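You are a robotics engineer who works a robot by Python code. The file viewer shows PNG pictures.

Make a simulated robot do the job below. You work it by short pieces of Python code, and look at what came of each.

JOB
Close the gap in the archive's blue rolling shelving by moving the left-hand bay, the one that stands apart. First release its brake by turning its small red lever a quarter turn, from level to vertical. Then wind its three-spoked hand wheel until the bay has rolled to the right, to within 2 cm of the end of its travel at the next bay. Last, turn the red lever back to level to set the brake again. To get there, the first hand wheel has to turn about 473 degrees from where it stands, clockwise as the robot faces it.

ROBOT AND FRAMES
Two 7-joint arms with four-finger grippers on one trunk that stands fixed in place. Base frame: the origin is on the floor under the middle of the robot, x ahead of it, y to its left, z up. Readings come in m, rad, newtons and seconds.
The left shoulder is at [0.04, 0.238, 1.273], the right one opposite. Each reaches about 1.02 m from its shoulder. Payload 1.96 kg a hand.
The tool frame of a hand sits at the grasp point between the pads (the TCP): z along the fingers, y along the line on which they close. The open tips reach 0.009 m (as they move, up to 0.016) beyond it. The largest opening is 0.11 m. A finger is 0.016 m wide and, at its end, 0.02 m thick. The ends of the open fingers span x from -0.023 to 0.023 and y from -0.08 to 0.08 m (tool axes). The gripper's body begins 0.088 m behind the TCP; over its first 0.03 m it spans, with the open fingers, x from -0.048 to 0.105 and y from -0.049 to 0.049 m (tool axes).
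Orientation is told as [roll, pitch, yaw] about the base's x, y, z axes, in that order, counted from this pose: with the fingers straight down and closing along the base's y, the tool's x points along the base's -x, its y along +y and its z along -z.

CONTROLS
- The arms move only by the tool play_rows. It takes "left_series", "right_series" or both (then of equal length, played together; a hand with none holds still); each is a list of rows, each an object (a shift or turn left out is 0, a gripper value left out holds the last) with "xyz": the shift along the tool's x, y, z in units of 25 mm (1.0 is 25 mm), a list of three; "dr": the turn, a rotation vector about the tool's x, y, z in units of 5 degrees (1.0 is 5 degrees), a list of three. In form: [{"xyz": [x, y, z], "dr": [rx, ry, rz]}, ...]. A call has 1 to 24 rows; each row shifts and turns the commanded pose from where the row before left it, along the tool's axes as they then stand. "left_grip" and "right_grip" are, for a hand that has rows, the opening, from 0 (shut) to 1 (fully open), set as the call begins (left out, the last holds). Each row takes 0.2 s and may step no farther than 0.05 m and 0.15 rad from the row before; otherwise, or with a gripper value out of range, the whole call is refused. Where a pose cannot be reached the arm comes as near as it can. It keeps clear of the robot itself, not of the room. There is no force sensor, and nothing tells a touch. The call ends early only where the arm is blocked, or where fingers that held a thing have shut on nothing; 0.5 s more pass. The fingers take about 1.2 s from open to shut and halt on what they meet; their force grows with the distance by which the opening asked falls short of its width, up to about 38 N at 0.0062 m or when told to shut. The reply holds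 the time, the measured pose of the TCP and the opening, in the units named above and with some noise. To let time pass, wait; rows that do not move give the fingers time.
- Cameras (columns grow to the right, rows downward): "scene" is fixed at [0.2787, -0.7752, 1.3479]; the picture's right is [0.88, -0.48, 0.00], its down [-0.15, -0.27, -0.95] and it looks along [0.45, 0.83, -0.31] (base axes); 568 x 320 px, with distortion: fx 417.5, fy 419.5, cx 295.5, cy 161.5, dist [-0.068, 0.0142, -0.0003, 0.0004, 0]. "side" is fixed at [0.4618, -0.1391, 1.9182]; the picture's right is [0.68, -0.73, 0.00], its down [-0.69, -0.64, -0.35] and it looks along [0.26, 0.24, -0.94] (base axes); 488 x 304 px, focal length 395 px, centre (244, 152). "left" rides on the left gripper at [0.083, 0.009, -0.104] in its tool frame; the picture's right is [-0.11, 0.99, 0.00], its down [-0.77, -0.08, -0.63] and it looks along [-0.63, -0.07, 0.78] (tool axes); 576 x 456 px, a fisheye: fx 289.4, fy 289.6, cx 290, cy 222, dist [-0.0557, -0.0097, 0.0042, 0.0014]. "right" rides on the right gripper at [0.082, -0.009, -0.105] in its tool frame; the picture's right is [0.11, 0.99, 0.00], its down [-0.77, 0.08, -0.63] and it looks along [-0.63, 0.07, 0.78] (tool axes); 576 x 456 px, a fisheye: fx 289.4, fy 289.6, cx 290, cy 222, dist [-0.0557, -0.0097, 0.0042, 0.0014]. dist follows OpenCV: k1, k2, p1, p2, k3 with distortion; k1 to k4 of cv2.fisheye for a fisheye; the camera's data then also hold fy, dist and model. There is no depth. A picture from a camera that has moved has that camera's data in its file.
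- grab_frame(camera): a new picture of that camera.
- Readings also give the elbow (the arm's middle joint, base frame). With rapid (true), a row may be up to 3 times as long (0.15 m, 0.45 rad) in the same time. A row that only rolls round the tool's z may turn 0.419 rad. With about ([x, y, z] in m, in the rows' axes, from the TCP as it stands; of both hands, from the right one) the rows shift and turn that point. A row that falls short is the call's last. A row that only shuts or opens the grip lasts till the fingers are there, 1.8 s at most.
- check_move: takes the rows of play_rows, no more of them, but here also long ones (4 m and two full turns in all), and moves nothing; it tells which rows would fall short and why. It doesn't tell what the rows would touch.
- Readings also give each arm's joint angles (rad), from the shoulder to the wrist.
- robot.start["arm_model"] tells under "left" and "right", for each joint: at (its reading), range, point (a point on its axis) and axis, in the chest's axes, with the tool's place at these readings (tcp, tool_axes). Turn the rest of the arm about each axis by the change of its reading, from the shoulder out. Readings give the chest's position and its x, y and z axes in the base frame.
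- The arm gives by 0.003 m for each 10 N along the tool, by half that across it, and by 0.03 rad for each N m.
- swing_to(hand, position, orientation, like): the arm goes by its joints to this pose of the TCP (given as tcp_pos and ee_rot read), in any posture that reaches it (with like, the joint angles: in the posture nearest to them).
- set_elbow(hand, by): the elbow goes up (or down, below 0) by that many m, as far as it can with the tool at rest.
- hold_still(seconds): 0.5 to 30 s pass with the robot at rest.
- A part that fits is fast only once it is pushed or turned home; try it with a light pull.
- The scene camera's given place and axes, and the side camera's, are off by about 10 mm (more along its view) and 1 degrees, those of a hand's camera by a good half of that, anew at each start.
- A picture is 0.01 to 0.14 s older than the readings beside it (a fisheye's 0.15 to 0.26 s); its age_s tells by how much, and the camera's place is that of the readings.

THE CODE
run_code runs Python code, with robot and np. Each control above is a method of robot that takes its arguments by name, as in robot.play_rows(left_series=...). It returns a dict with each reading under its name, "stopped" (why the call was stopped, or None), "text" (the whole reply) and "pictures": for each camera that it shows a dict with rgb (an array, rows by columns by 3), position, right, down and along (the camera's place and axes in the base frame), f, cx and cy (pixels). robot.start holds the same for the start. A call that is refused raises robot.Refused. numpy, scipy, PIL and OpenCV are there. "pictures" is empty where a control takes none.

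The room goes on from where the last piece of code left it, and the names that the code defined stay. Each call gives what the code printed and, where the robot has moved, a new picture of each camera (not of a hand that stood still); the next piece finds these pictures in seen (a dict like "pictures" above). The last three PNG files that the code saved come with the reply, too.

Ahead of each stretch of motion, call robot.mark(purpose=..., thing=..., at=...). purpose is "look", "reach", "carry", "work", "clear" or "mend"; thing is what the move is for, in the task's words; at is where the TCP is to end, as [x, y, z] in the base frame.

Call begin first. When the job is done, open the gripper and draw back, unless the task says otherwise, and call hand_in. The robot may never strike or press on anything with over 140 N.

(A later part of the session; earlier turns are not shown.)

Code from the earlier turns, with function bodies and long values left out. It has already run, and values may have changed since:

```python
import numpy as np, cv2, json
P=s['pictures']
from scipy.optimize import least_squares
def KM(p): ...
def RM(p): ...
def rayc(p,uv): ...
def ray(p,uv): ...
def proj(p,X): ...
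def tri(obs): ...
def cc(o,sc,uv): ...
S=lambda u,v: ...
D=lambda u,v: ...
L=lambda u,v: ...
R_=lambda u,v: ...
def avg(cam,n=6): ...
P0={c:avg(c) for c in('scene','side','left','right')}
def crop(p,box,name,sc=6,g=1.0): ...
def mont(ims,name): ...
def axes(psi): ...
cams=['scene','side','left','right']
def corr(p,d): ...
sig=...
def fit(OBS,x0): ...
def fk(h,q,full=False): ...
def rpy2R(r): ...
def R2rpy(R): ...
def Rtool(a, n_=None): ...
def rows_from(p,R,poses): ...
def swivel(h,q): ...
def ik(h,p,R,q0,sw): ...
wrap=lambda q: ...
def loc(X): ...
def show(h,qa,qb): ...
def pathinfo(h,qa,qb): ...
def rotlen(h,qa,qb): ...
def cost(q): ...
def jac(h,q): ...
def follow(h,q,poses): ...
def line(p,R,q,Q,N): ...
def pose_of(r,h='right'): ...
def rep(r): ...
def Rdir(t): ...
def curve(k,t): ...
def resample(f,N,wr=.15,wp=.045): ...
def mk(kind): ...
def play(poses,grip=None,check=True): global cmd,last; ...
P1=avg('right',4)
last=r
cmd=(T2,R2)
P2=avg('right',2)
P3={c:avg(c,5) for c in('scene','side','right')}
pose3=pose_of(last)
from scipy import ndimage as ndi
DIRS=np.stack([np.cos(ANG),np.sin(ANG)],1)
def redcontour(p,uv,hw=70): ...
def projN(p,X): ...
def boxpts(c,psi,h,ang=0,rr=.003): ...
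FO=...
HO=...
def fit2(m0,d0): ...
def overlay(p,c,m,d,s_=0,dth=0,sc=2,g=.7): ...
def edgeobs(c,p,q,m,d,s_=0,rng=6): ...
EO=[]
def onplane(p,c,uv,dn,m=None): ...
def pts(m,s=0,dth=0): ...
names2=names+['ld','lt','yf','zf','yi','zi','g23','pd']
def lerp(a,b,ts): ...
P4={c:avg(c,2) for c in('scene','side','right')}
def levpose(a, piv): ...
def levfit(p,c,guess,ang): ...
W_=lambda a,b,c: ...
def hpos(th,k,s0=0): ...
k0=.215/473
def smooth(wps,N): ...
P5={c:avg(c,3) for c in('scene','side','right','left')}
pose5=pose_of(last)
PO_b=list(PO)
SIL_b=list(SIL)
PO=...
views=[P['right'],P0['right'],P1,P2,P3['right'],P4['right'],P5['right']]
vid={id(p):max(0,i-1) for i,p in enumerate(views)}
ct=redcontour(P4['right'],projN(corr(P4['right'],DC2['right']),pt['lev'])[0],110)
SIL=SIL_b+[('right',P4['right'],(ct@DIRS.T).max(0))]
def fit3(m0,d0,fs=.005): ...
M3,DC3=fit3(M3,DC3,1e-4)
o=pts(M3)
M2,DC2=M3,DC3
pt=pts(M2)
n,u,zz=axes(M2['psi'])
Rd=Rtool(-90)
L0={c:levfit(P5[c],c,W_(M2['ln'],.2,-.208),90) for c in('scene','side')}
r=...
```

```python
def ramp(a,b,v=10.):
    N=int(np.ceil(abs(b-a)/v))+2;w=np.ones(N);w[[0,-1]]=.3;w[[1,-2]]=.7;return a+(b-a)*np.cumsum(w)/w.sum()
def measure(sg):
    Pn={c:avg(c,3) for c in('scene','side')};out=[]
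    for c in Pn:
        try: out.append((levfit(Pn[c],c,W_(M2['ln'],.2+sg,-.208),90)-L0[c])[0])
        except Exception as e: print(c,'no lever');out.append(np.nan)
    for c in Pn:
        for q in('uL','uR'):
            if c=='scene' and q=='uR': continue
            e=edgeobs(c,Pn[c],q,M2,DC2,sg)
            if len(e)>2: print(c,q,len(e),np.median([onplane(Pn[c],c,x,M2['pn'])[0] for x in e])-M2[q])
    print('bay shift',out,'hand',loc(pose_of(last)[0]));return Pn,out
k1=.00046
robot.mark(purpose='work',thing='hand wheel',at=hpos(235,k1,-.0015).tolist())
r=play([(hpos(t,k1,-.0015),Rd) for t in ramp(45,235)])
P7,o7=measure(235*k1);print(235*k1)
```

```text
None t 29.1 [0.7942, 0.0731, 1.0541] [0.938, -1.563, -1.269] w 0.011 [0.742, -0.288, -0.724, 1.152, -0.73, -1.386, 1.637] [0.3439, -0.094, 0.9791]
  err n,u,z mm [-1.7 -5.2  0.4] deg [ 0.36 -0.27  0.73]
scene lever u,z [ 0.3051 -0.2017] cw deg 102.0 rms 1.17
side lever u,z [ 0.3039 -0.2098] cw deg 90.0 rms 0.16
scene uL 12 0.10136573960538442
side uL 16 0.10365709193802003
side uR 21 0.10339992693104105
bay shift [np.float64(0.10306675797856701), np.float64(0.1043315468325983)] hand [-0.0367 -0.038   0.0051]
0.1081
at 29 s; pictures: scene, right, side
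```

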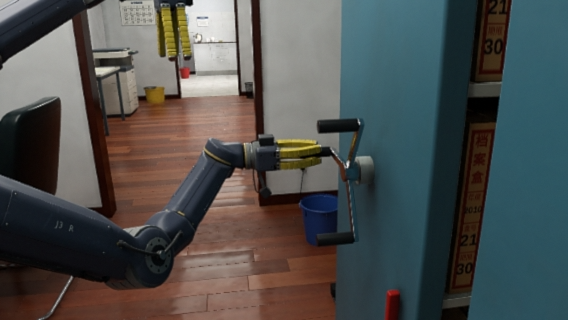

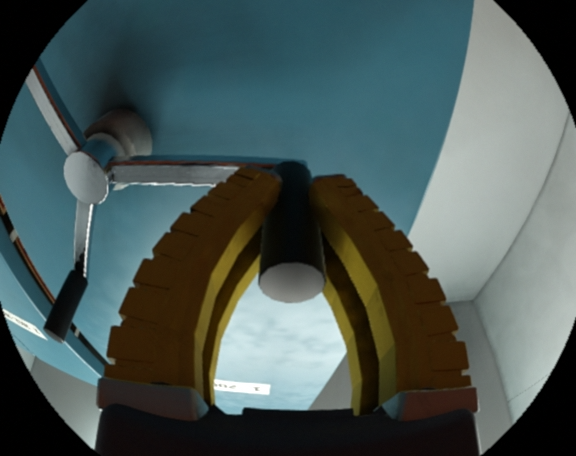

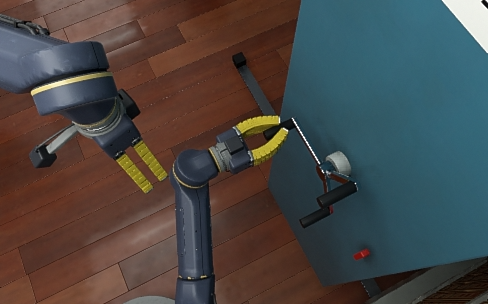

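```python
k2=.000442;off=-.0025
robot.mark(purpose='work',thing='hand wheel',at=hpos(455,k2,off).tolist())
r=play([(hpos(t,k2,off),Rd) for t in ramp(235,455)])
P8,o8=measure(455*k2);print(455*k2)
```

```text
None t 34.2 [0.68, -0.2511, 0.9596] [2.327, -1.559, -2.676] w 0.011 [0.267, 0.276, -0.492, 1.843, -0.62, -1.138, 1.452] [0.1789, -0.3438, 0.8651]
  err n,u,z mm [0.  3.3 3.9] deg [ 0.49  0.47 -0.3 ]
scene no lever
side lever u,z [ 0.4014 -0.21  ] cw deg 89.6 rms 0.22
scene uL 14 0.19892644826237554
side uL 27 0.2001574416093319
bay shift [nan, np.float64(0.20181846773619114)] hand [-0.035   0.3057 -0.0894]
0.20111
at 34 s; pictures: scene, right, side
```

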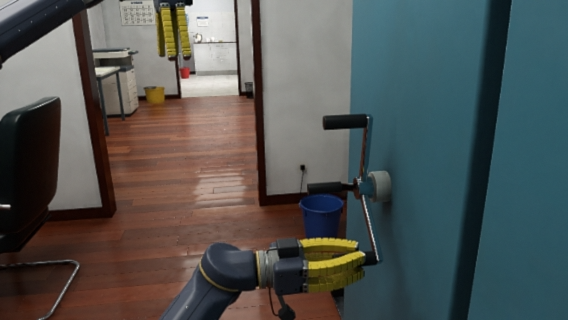

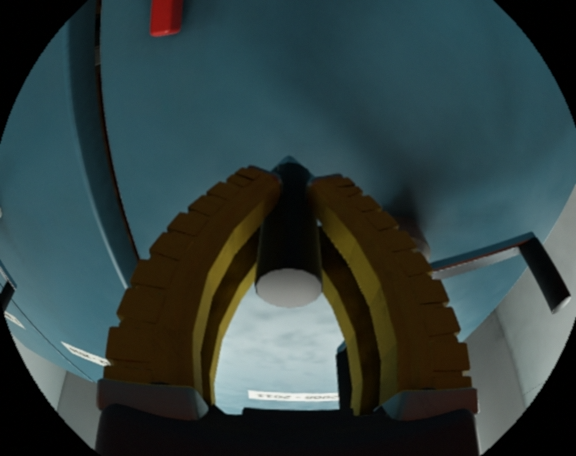

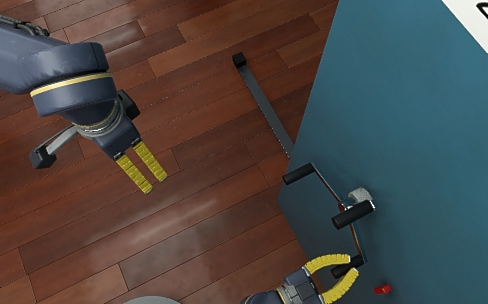

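```python
robot.mark(purpose='work',thing='hand wheel',at=hpos(476,k2,off).tolist())
r=play([(hpos(t,k2,off),Rd) for t in(457,461,465,469,472,474.5,476)])
P9,o9=measure(474*k2);print(474*k2)
P9['right']=avg('right',3);P9['left']=avg('left',3)
overlay(P9['right'],'right',M2,DC2,474*k2,np.radians(474),g=.5).save('a.png')
overlay(P9['side'],'side',M2,DC2,474*k2,np.radians(474),sc=4).crop((1000,560,1800,1216)).save('b.png')
crop(P9['left'],(0,0,576,456),'c.png',2,.6)
```

```text
None t 35.8 [0.6905, -0.224, 0.9294] [3.052, -1.565, 2.878] w 0.011 [0.272, 0.216, -0.52, 1.731, -0.731, -1.105, 1.52] [0.1849, -0.3186, 0.8632]
  err n,u,z mm [0.8 5.3 4.7] deg [ 0.03  0.33 -0.54]
scene no lever
side lever u,z [ 0.4101 -0.2103] cw deg 89.7 rms 0.17
scene uL 13 0.20914708713811225
side uL 27 0.20929036092904185
bay shift [nan, np.float64(0.21052809277274068)] hand [-0.0342  0.2766 -0.1196]
0.209508
at 36 s; pictures: scene, right, side, a.png, b.png, c.png
```

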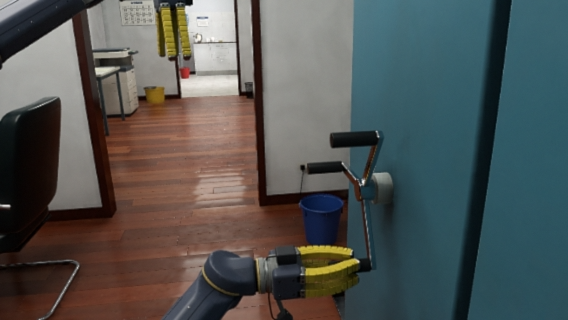

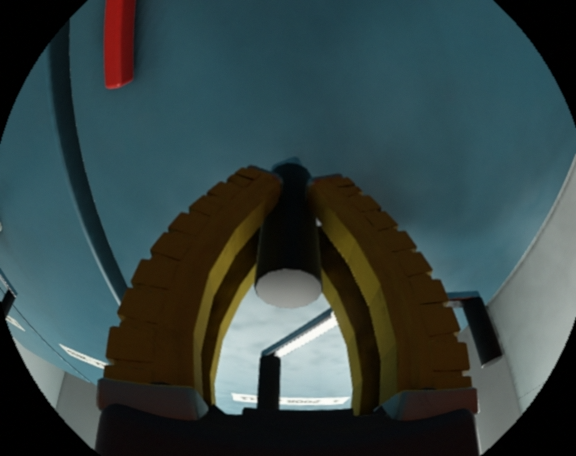

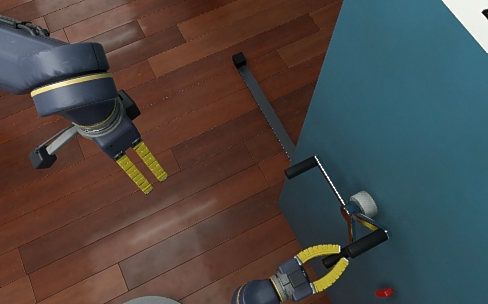

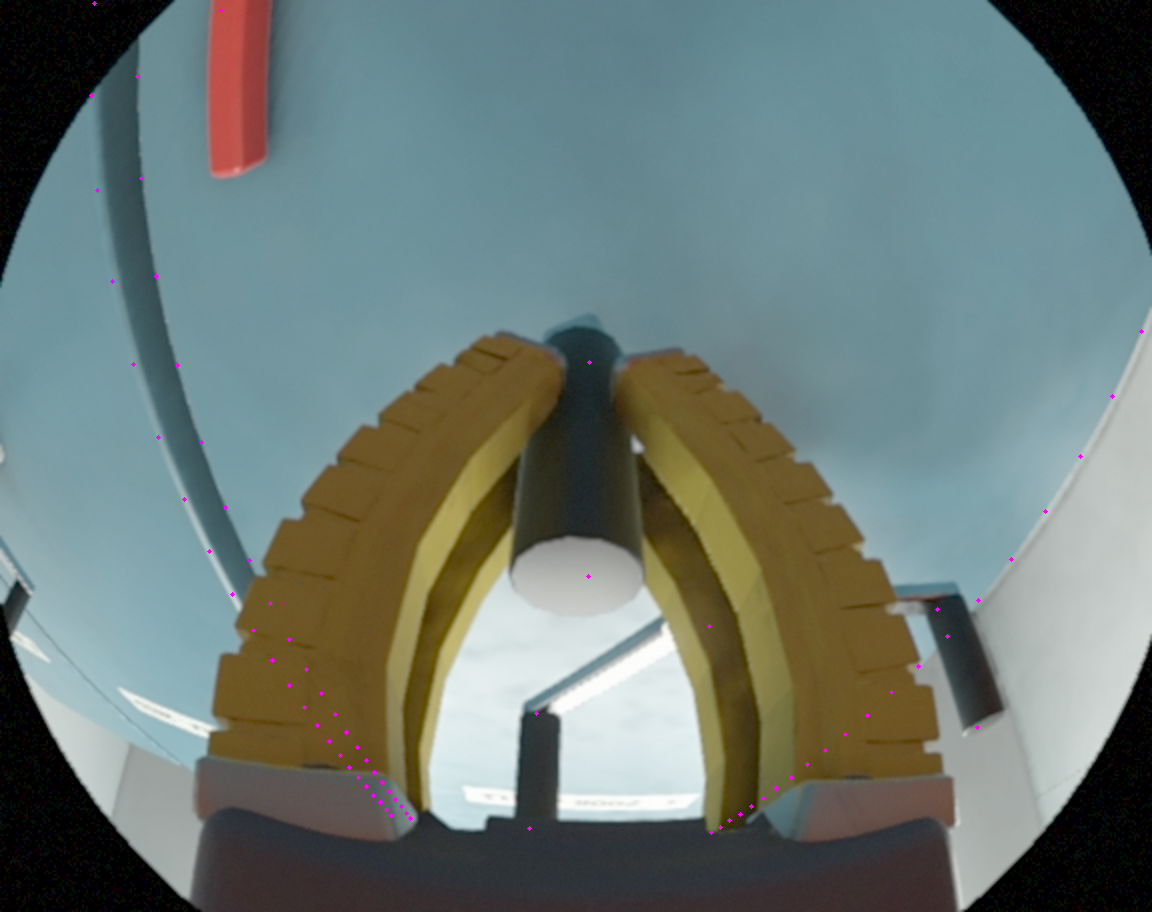

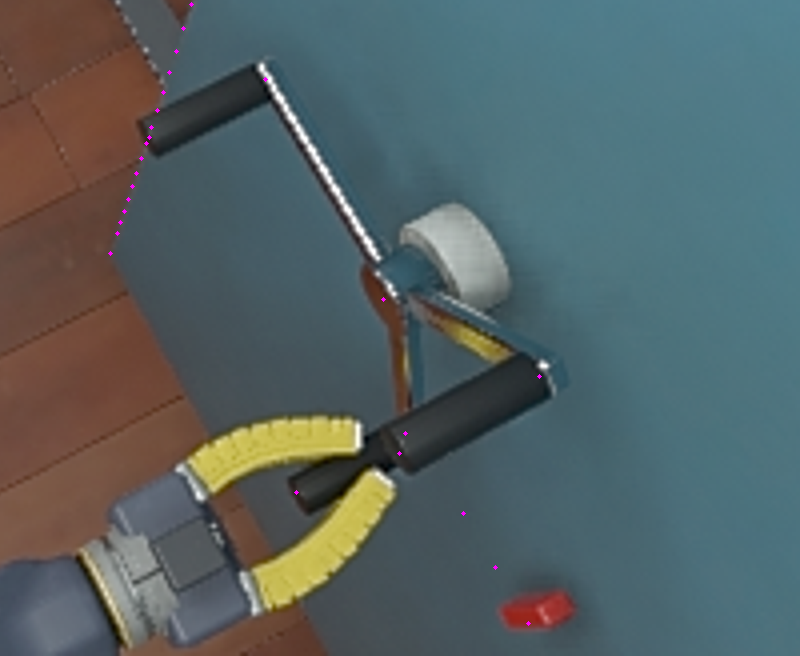

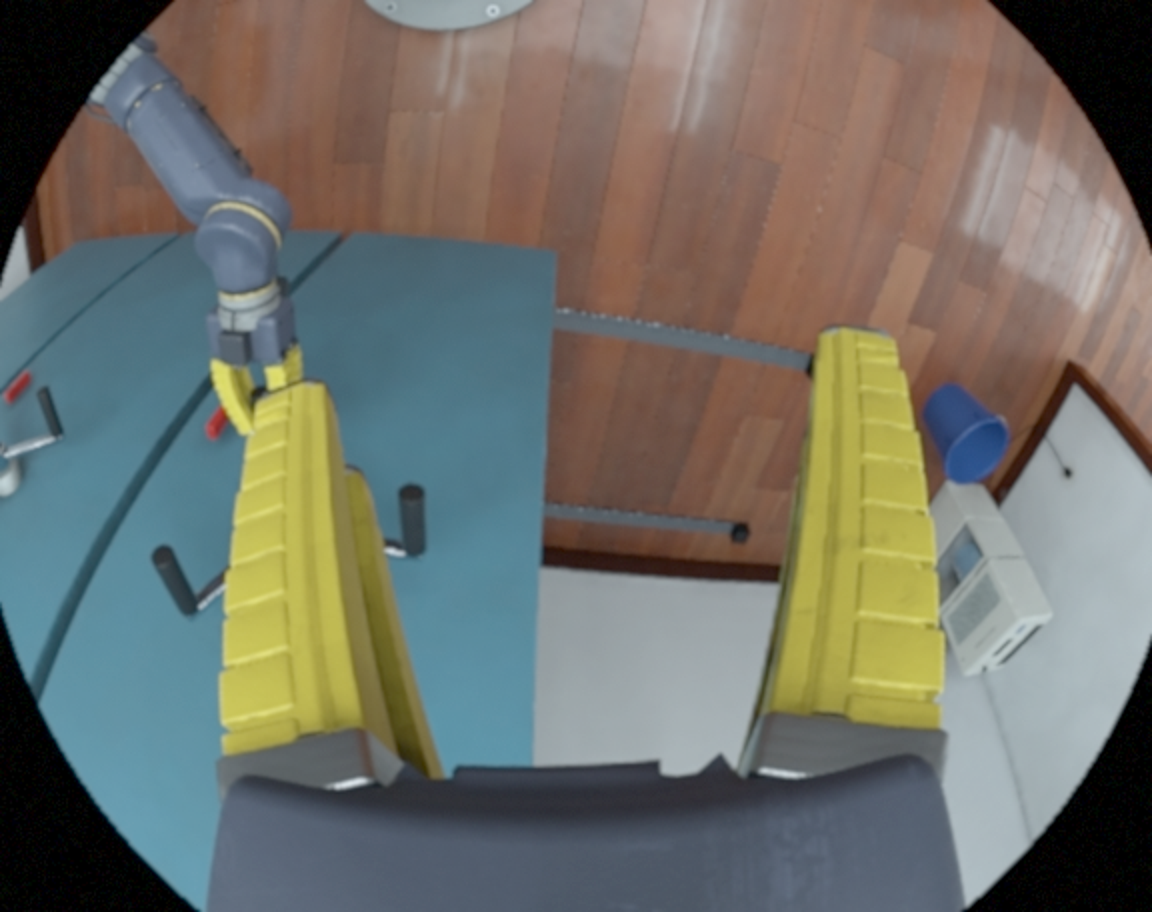

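```python
def seam(p,c,uc,zs):
    pc=corr(p,DC2[c]);g=p['rgb'].astype(float)[...,1];us=np.arange(-.09,.09,.001)+uc;out=[]
    for z_ in zs:
        pr=[]
        for dz in np.linspace(-.03,.03,9):
            Q=projN(pc,np.array([W_(M2['pn'],a,z_+dz) for a in us]));pr.append(ndi.map_coordinates(g,[Q[:,1]-.5,Q[:,0]-.5],order=1))
        pr=np.mean(pr,0);bg=np.linspace(pr[:15].mean(),pr[-15:].mean(),len(us));d=1-pr/bg;i=np.nonzero(d>d.max()/2)[0]
        out.append((z_,round(us[i[0]],3),round(us[i[-1]],3),round(us[i[-1]]-us[i[0]],3),round(d.max(),2),round(d.sum()*.001,4)))
    print(c,np.array(out))
seam(P9['left'],'left',.497,(-.85,-.2,-.1,0,.1))
seam(P9['left'],'left',1.066,(-.85,-.7,-.55,-.4))
seam(P0['right'],'right',1.066,(-.85,-.7,-.55,-.4,-.1))
seam(P9['right'],'right',.497,(-.1,-.05,0))
```

```text
left [[-0.85    0.477   0.509   0.032   0.51    0.0182]
 [-0.2     0.417   0.507   0.09    0.51   -0.0032]
 [-0.1     0.479   0.508   0.029   0.61    0.0164]
 [ 0.      0.48    0.507   0.027   0.61    0.017 ]
 [ 0.1     0.479   0.507   0.028   0.64    0.0186]]
left [[-0.85    1.044   1.077   0.033   0.24    0.0077]
 [-0.7     1.045   1.081   0.036   0.25    0.0099]
 [-0.55    1.048   1.08    0.032   0.24    0.0087]
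 [-0.4     1.048   1.081   0.033   0.32    0.0119]]
right [[-0.85    1.053   1.081   0.028   0.47    0.0139]
 [-0.7     1.053   1.081   0.028   0.44    0.014 ]
 [-0.55    1.052   1.079   0.027   0.41    0.0115]
 [-0.4     1.052   1.078   0.026   0.49    0.0117]
 [-0.1     1.051   1.077   0.026   0.53    0.0084]]
right [[-0.1     0.479   0.507   0.028   0.71    0.0185]
 [-0.05    0.479   0.507   0.028   0.71    0.0179]
 [ 0.      0.48    0.506   0.026   0.64   -0.0062]]
at 36 s; pictures: none, as the robot has not moved
```

```python
SB=.2102
piv2=W_(.0425,.2002+SB,M2['lz'])
def levpose(a,piv):
    t=np.radians(a);return piv+.030*(-np.cos(t)*u+np.sin(t)*zz),Rtool(-a)
rel=(hpos(473.5,k2,off),Rd)
robot.mark(purpose='clear',thing='hand wheel handle',at=rel[0].tolist())
r=play([rel]*3,.48)
print(r['right_grip_width'])
if r['right_grip_width']<.045: r=play([rel])
l0=loc(cmd[0]);g=loc(levpose(90,piv2)[0])
way=smooth([l0,[-.045,l0[1]+.003,-.165],[-.048,.315,-.198],[-.038,.38,g[2]],[-.005,g[1],g[2]],g],11);print(way)
robot.mark(purpose='reach',thing='red brake lever',at=W_(*g).tolist())
r=play([(W_(*w),Rd) for w in way])
P10={c:avg(c,3) for c in('scene','side','right')}
levfit(P10['right'],'right',W_(M2['ln'],g[1],g[2]),90);print(g)
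for c in('scene','side'):
    e=edgeobs(c,P10[c],'uL',M2,DC2,SB);print(c,np.median([onplane(P10[c],c,x,M2['pn'])[0] for x in e])-M2['uL'])
```

```text
None t 37.2 [0.6908, -0.2219, 0.9279] [2.108, -1.569, -2.448] w 0.0538 [0.271, 0.216, -0.518, 1.737, -0.726, -1.1, 1.515] [0.1845, -0.3194, 0.8634]
  err n,u,z mm [ 0.4 -1.   0.3] deg [0.09 0.05 0.21]
0.0538
[[-0.0388  0.2759 -0.1356]
 [-0.0431  0.2772 -0.1538]
 [-0.046   0.282  -0.1733]
 [-0.0478  0.3041 -0.193 ]
 [-0.0472  0.3312 -0.2023]
 [-0.0425  0.3626 -0.2074]
 [-0.0335  0.3889 -0.2085]
 [-0.0117  0.4089 -0.2085]
 [ 0.0092  0.4104 -0.2085]
 [ 0.028   0.4104 -0.2085]
 [ 0.0425  0.4104 -0.2085]]
None t 39.9 [0.7183, -0.3763, 0.8405] [2.48, -1.567, -2.824] w 0.0538 [0.279, 0.435, -0.49, 1.443, -0.913, -0.843, 1.888] [0.1788, -0.4088, 0.8891]
  err n,u,z mm [0.8 0.3 0. ] deg [ 0.13  0.17 -0.02]
right lever u,z [ 0.4102 -0.2068] cw deg 90.8 rms 2.94
[ 0.0425  0.4104 -0.2085]
scene 0.20943641757184378
side 0.20933188372039271
at 40 s; pictures: scene, right, side
```

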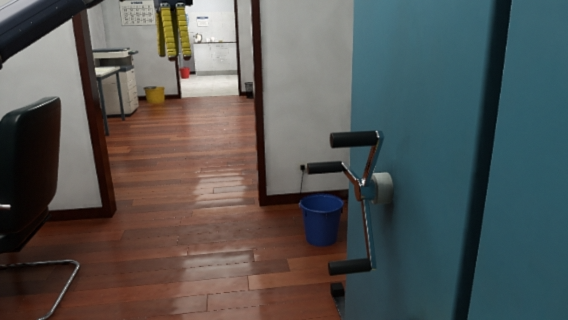

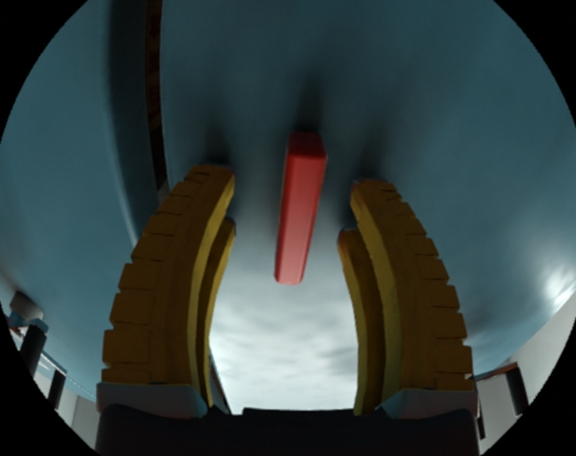

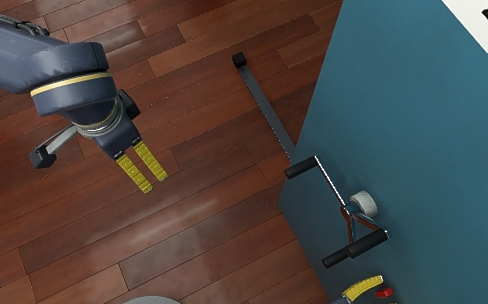

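```python
piv2=piv2-.002*u-.001*zz
r=play([levpose(90,piv2)]*3,.07)
if r['right_grip_width']>.016: r=play([cmd])
robot.mark(purpose='work',thing='red brake lever',at=levpose(0,piv2)[0].tolist())
r=play([levpose(a,piv2) for a in ramp(90,0,7.6)])
p=robot.grab_frame(camera='right')['pictures']['right'];levfit(p,'right',cmd[0],0);print(loc(cmd[0]))
```

```text
None t 41.1 [0.718, -0.3729, 0.8398] [2.224, -1.568, -2.565] w 0.0144 [0.279, 0.429, -0.49, 1.442, -0.916, -0.845, 1.887] [0.1804, -0.4077, 0.8873]
  err n,u,z mm [-0.6 -0.8  0.3] deg [0.13 0.1  0.16]
None t 44.2 [0.7275, -0.3443, 0.8102] [-1.578, -0.002, 1.226] w 0.0141 [0.443, 0.506, -0.88, 1.321, -0.782, -1.121, 0.63] [0.229, -0.4314, 0.9207]
  err n,u,z mm [-1.3 -1.   0.7] deg [ 0.11  0.41 -0.06]
right lever u,z [ 0.3807 -0.2375] cw deg 0.3 rms 0.62
[ 0.0425  0.3784 -0.2395]
at 44 s; pictures: scene, right, side
```

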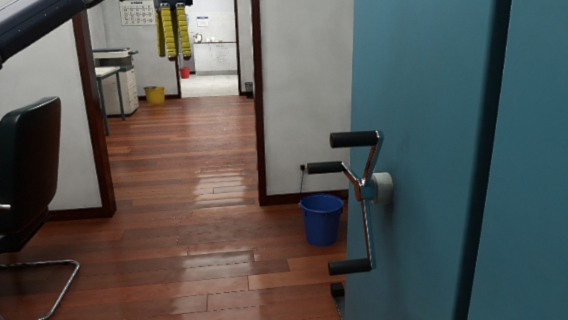

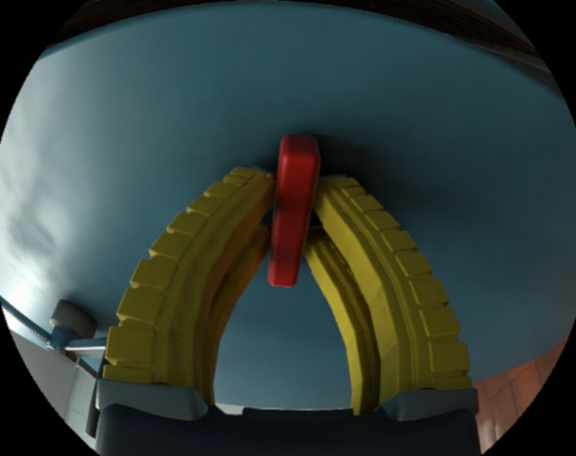

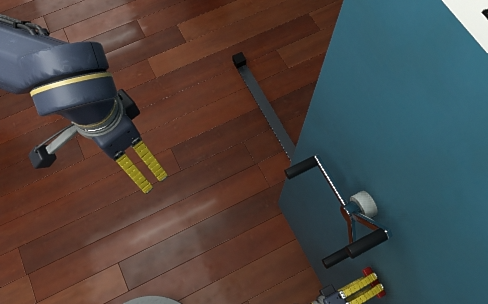

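```python
end=(cmd[0]-.19*n+.02*u+.02*zz,cmd[1])
robot.mark(purpose='clear',thing='red brake lever',at=end[0].tolist())
r=play([cmd],.4)
r=play(lerp(cmd,end,[.07,.22,.42,.62,.8,.94,1]),1.0)
P11={c:avg(c,3) for c in('scene','side','right','left')}
for c in('side','right'): levfit(P11[c],c,W_(M2['ln'],.38,M2['lz']),0)
for c in('scene','side'):
    e=edgeobs(c,P11[c],'uL',M2,DC2,SB);print(c,np.median([onplane(P11[c],c,x,M2['pn'])[0] for x in e])-M2['uL'])
seam(P11['left'],'left',.497,(-.1,0,.1))
mont([crop(P0['left'],(0,100,300,360),None,2,.6),crop(P11['left'],(0,100,300,360),None,2,.6)],'a.png')
```

```text
None t 45.2 [0.7288, -0.346, 0.8091] [-1.568, -0.002, 1.227] w 0.0448 [0.445, 0.508, -0.878, 1.323, -0.77, -1.115, 0.62] [0.2312, -0.4308, 0.9206]
  err n,u,z mm [ 0.5  0.2 -0.4] deg [ 0.11 -0.16 -0.  ]
None t 47.1 [0.5427, -0.3005, 0.8287] [-1.569, 0.002, 1.229] w 0.11 [0.096, 0.609, -0.853, 1.857, -0.74, -1.429, 0.538] [0.0951, -0.472, 0.8965]
  err n,u,z mm [-0.1  0.1 -0.8] deg [-0.11 -0.1   0.11]
side lever u,z [ 0.3805 -0.2414] cw deg -1.0 rms 0.23
right lever u,z [ 0.3778 -0.2376] cw deg 0.2 rms 0.31
scene 0.20928768037048984
side 0.20932978188398074
left [[-0.1     0.48    0.508   0.028   0.61    0.0168]
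 [ 0.      0.48    0.508   0.028   0.6     0.017 ]
 [ 0.1     0.48    0.508   0.028   0.64    0.0184]]
at 47 s; pictures: scene, right, side, a.png
```

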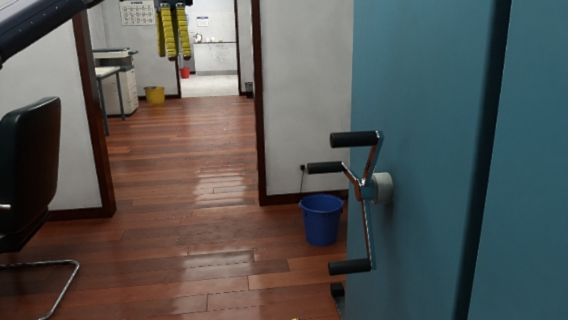

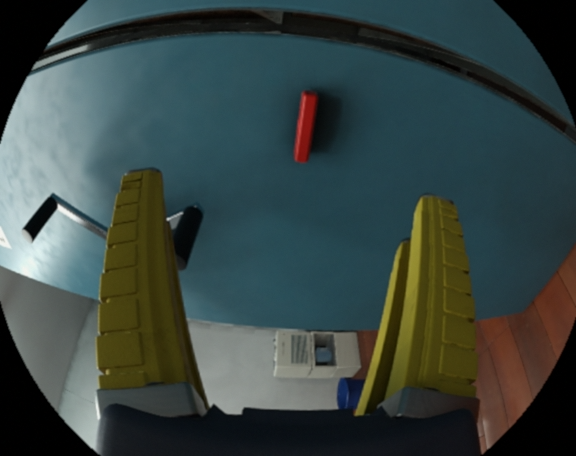

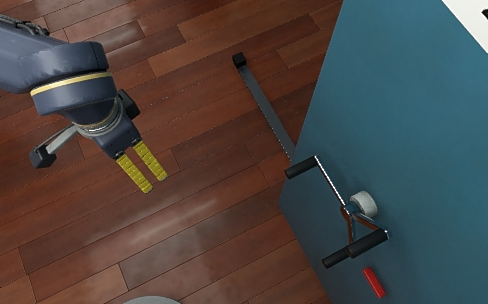

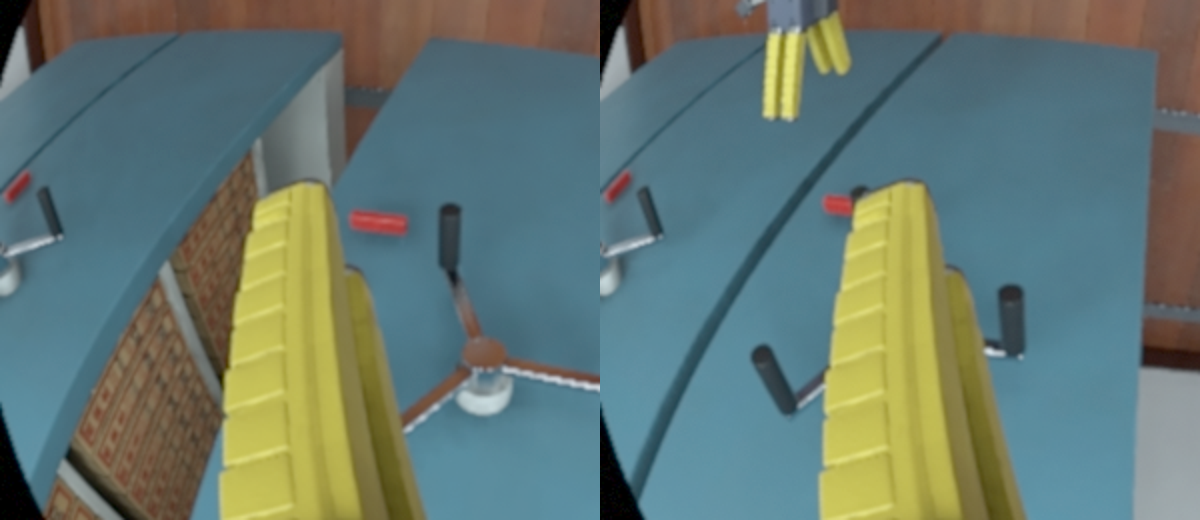

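Request:
hand_in()

```text
Handed in.
```

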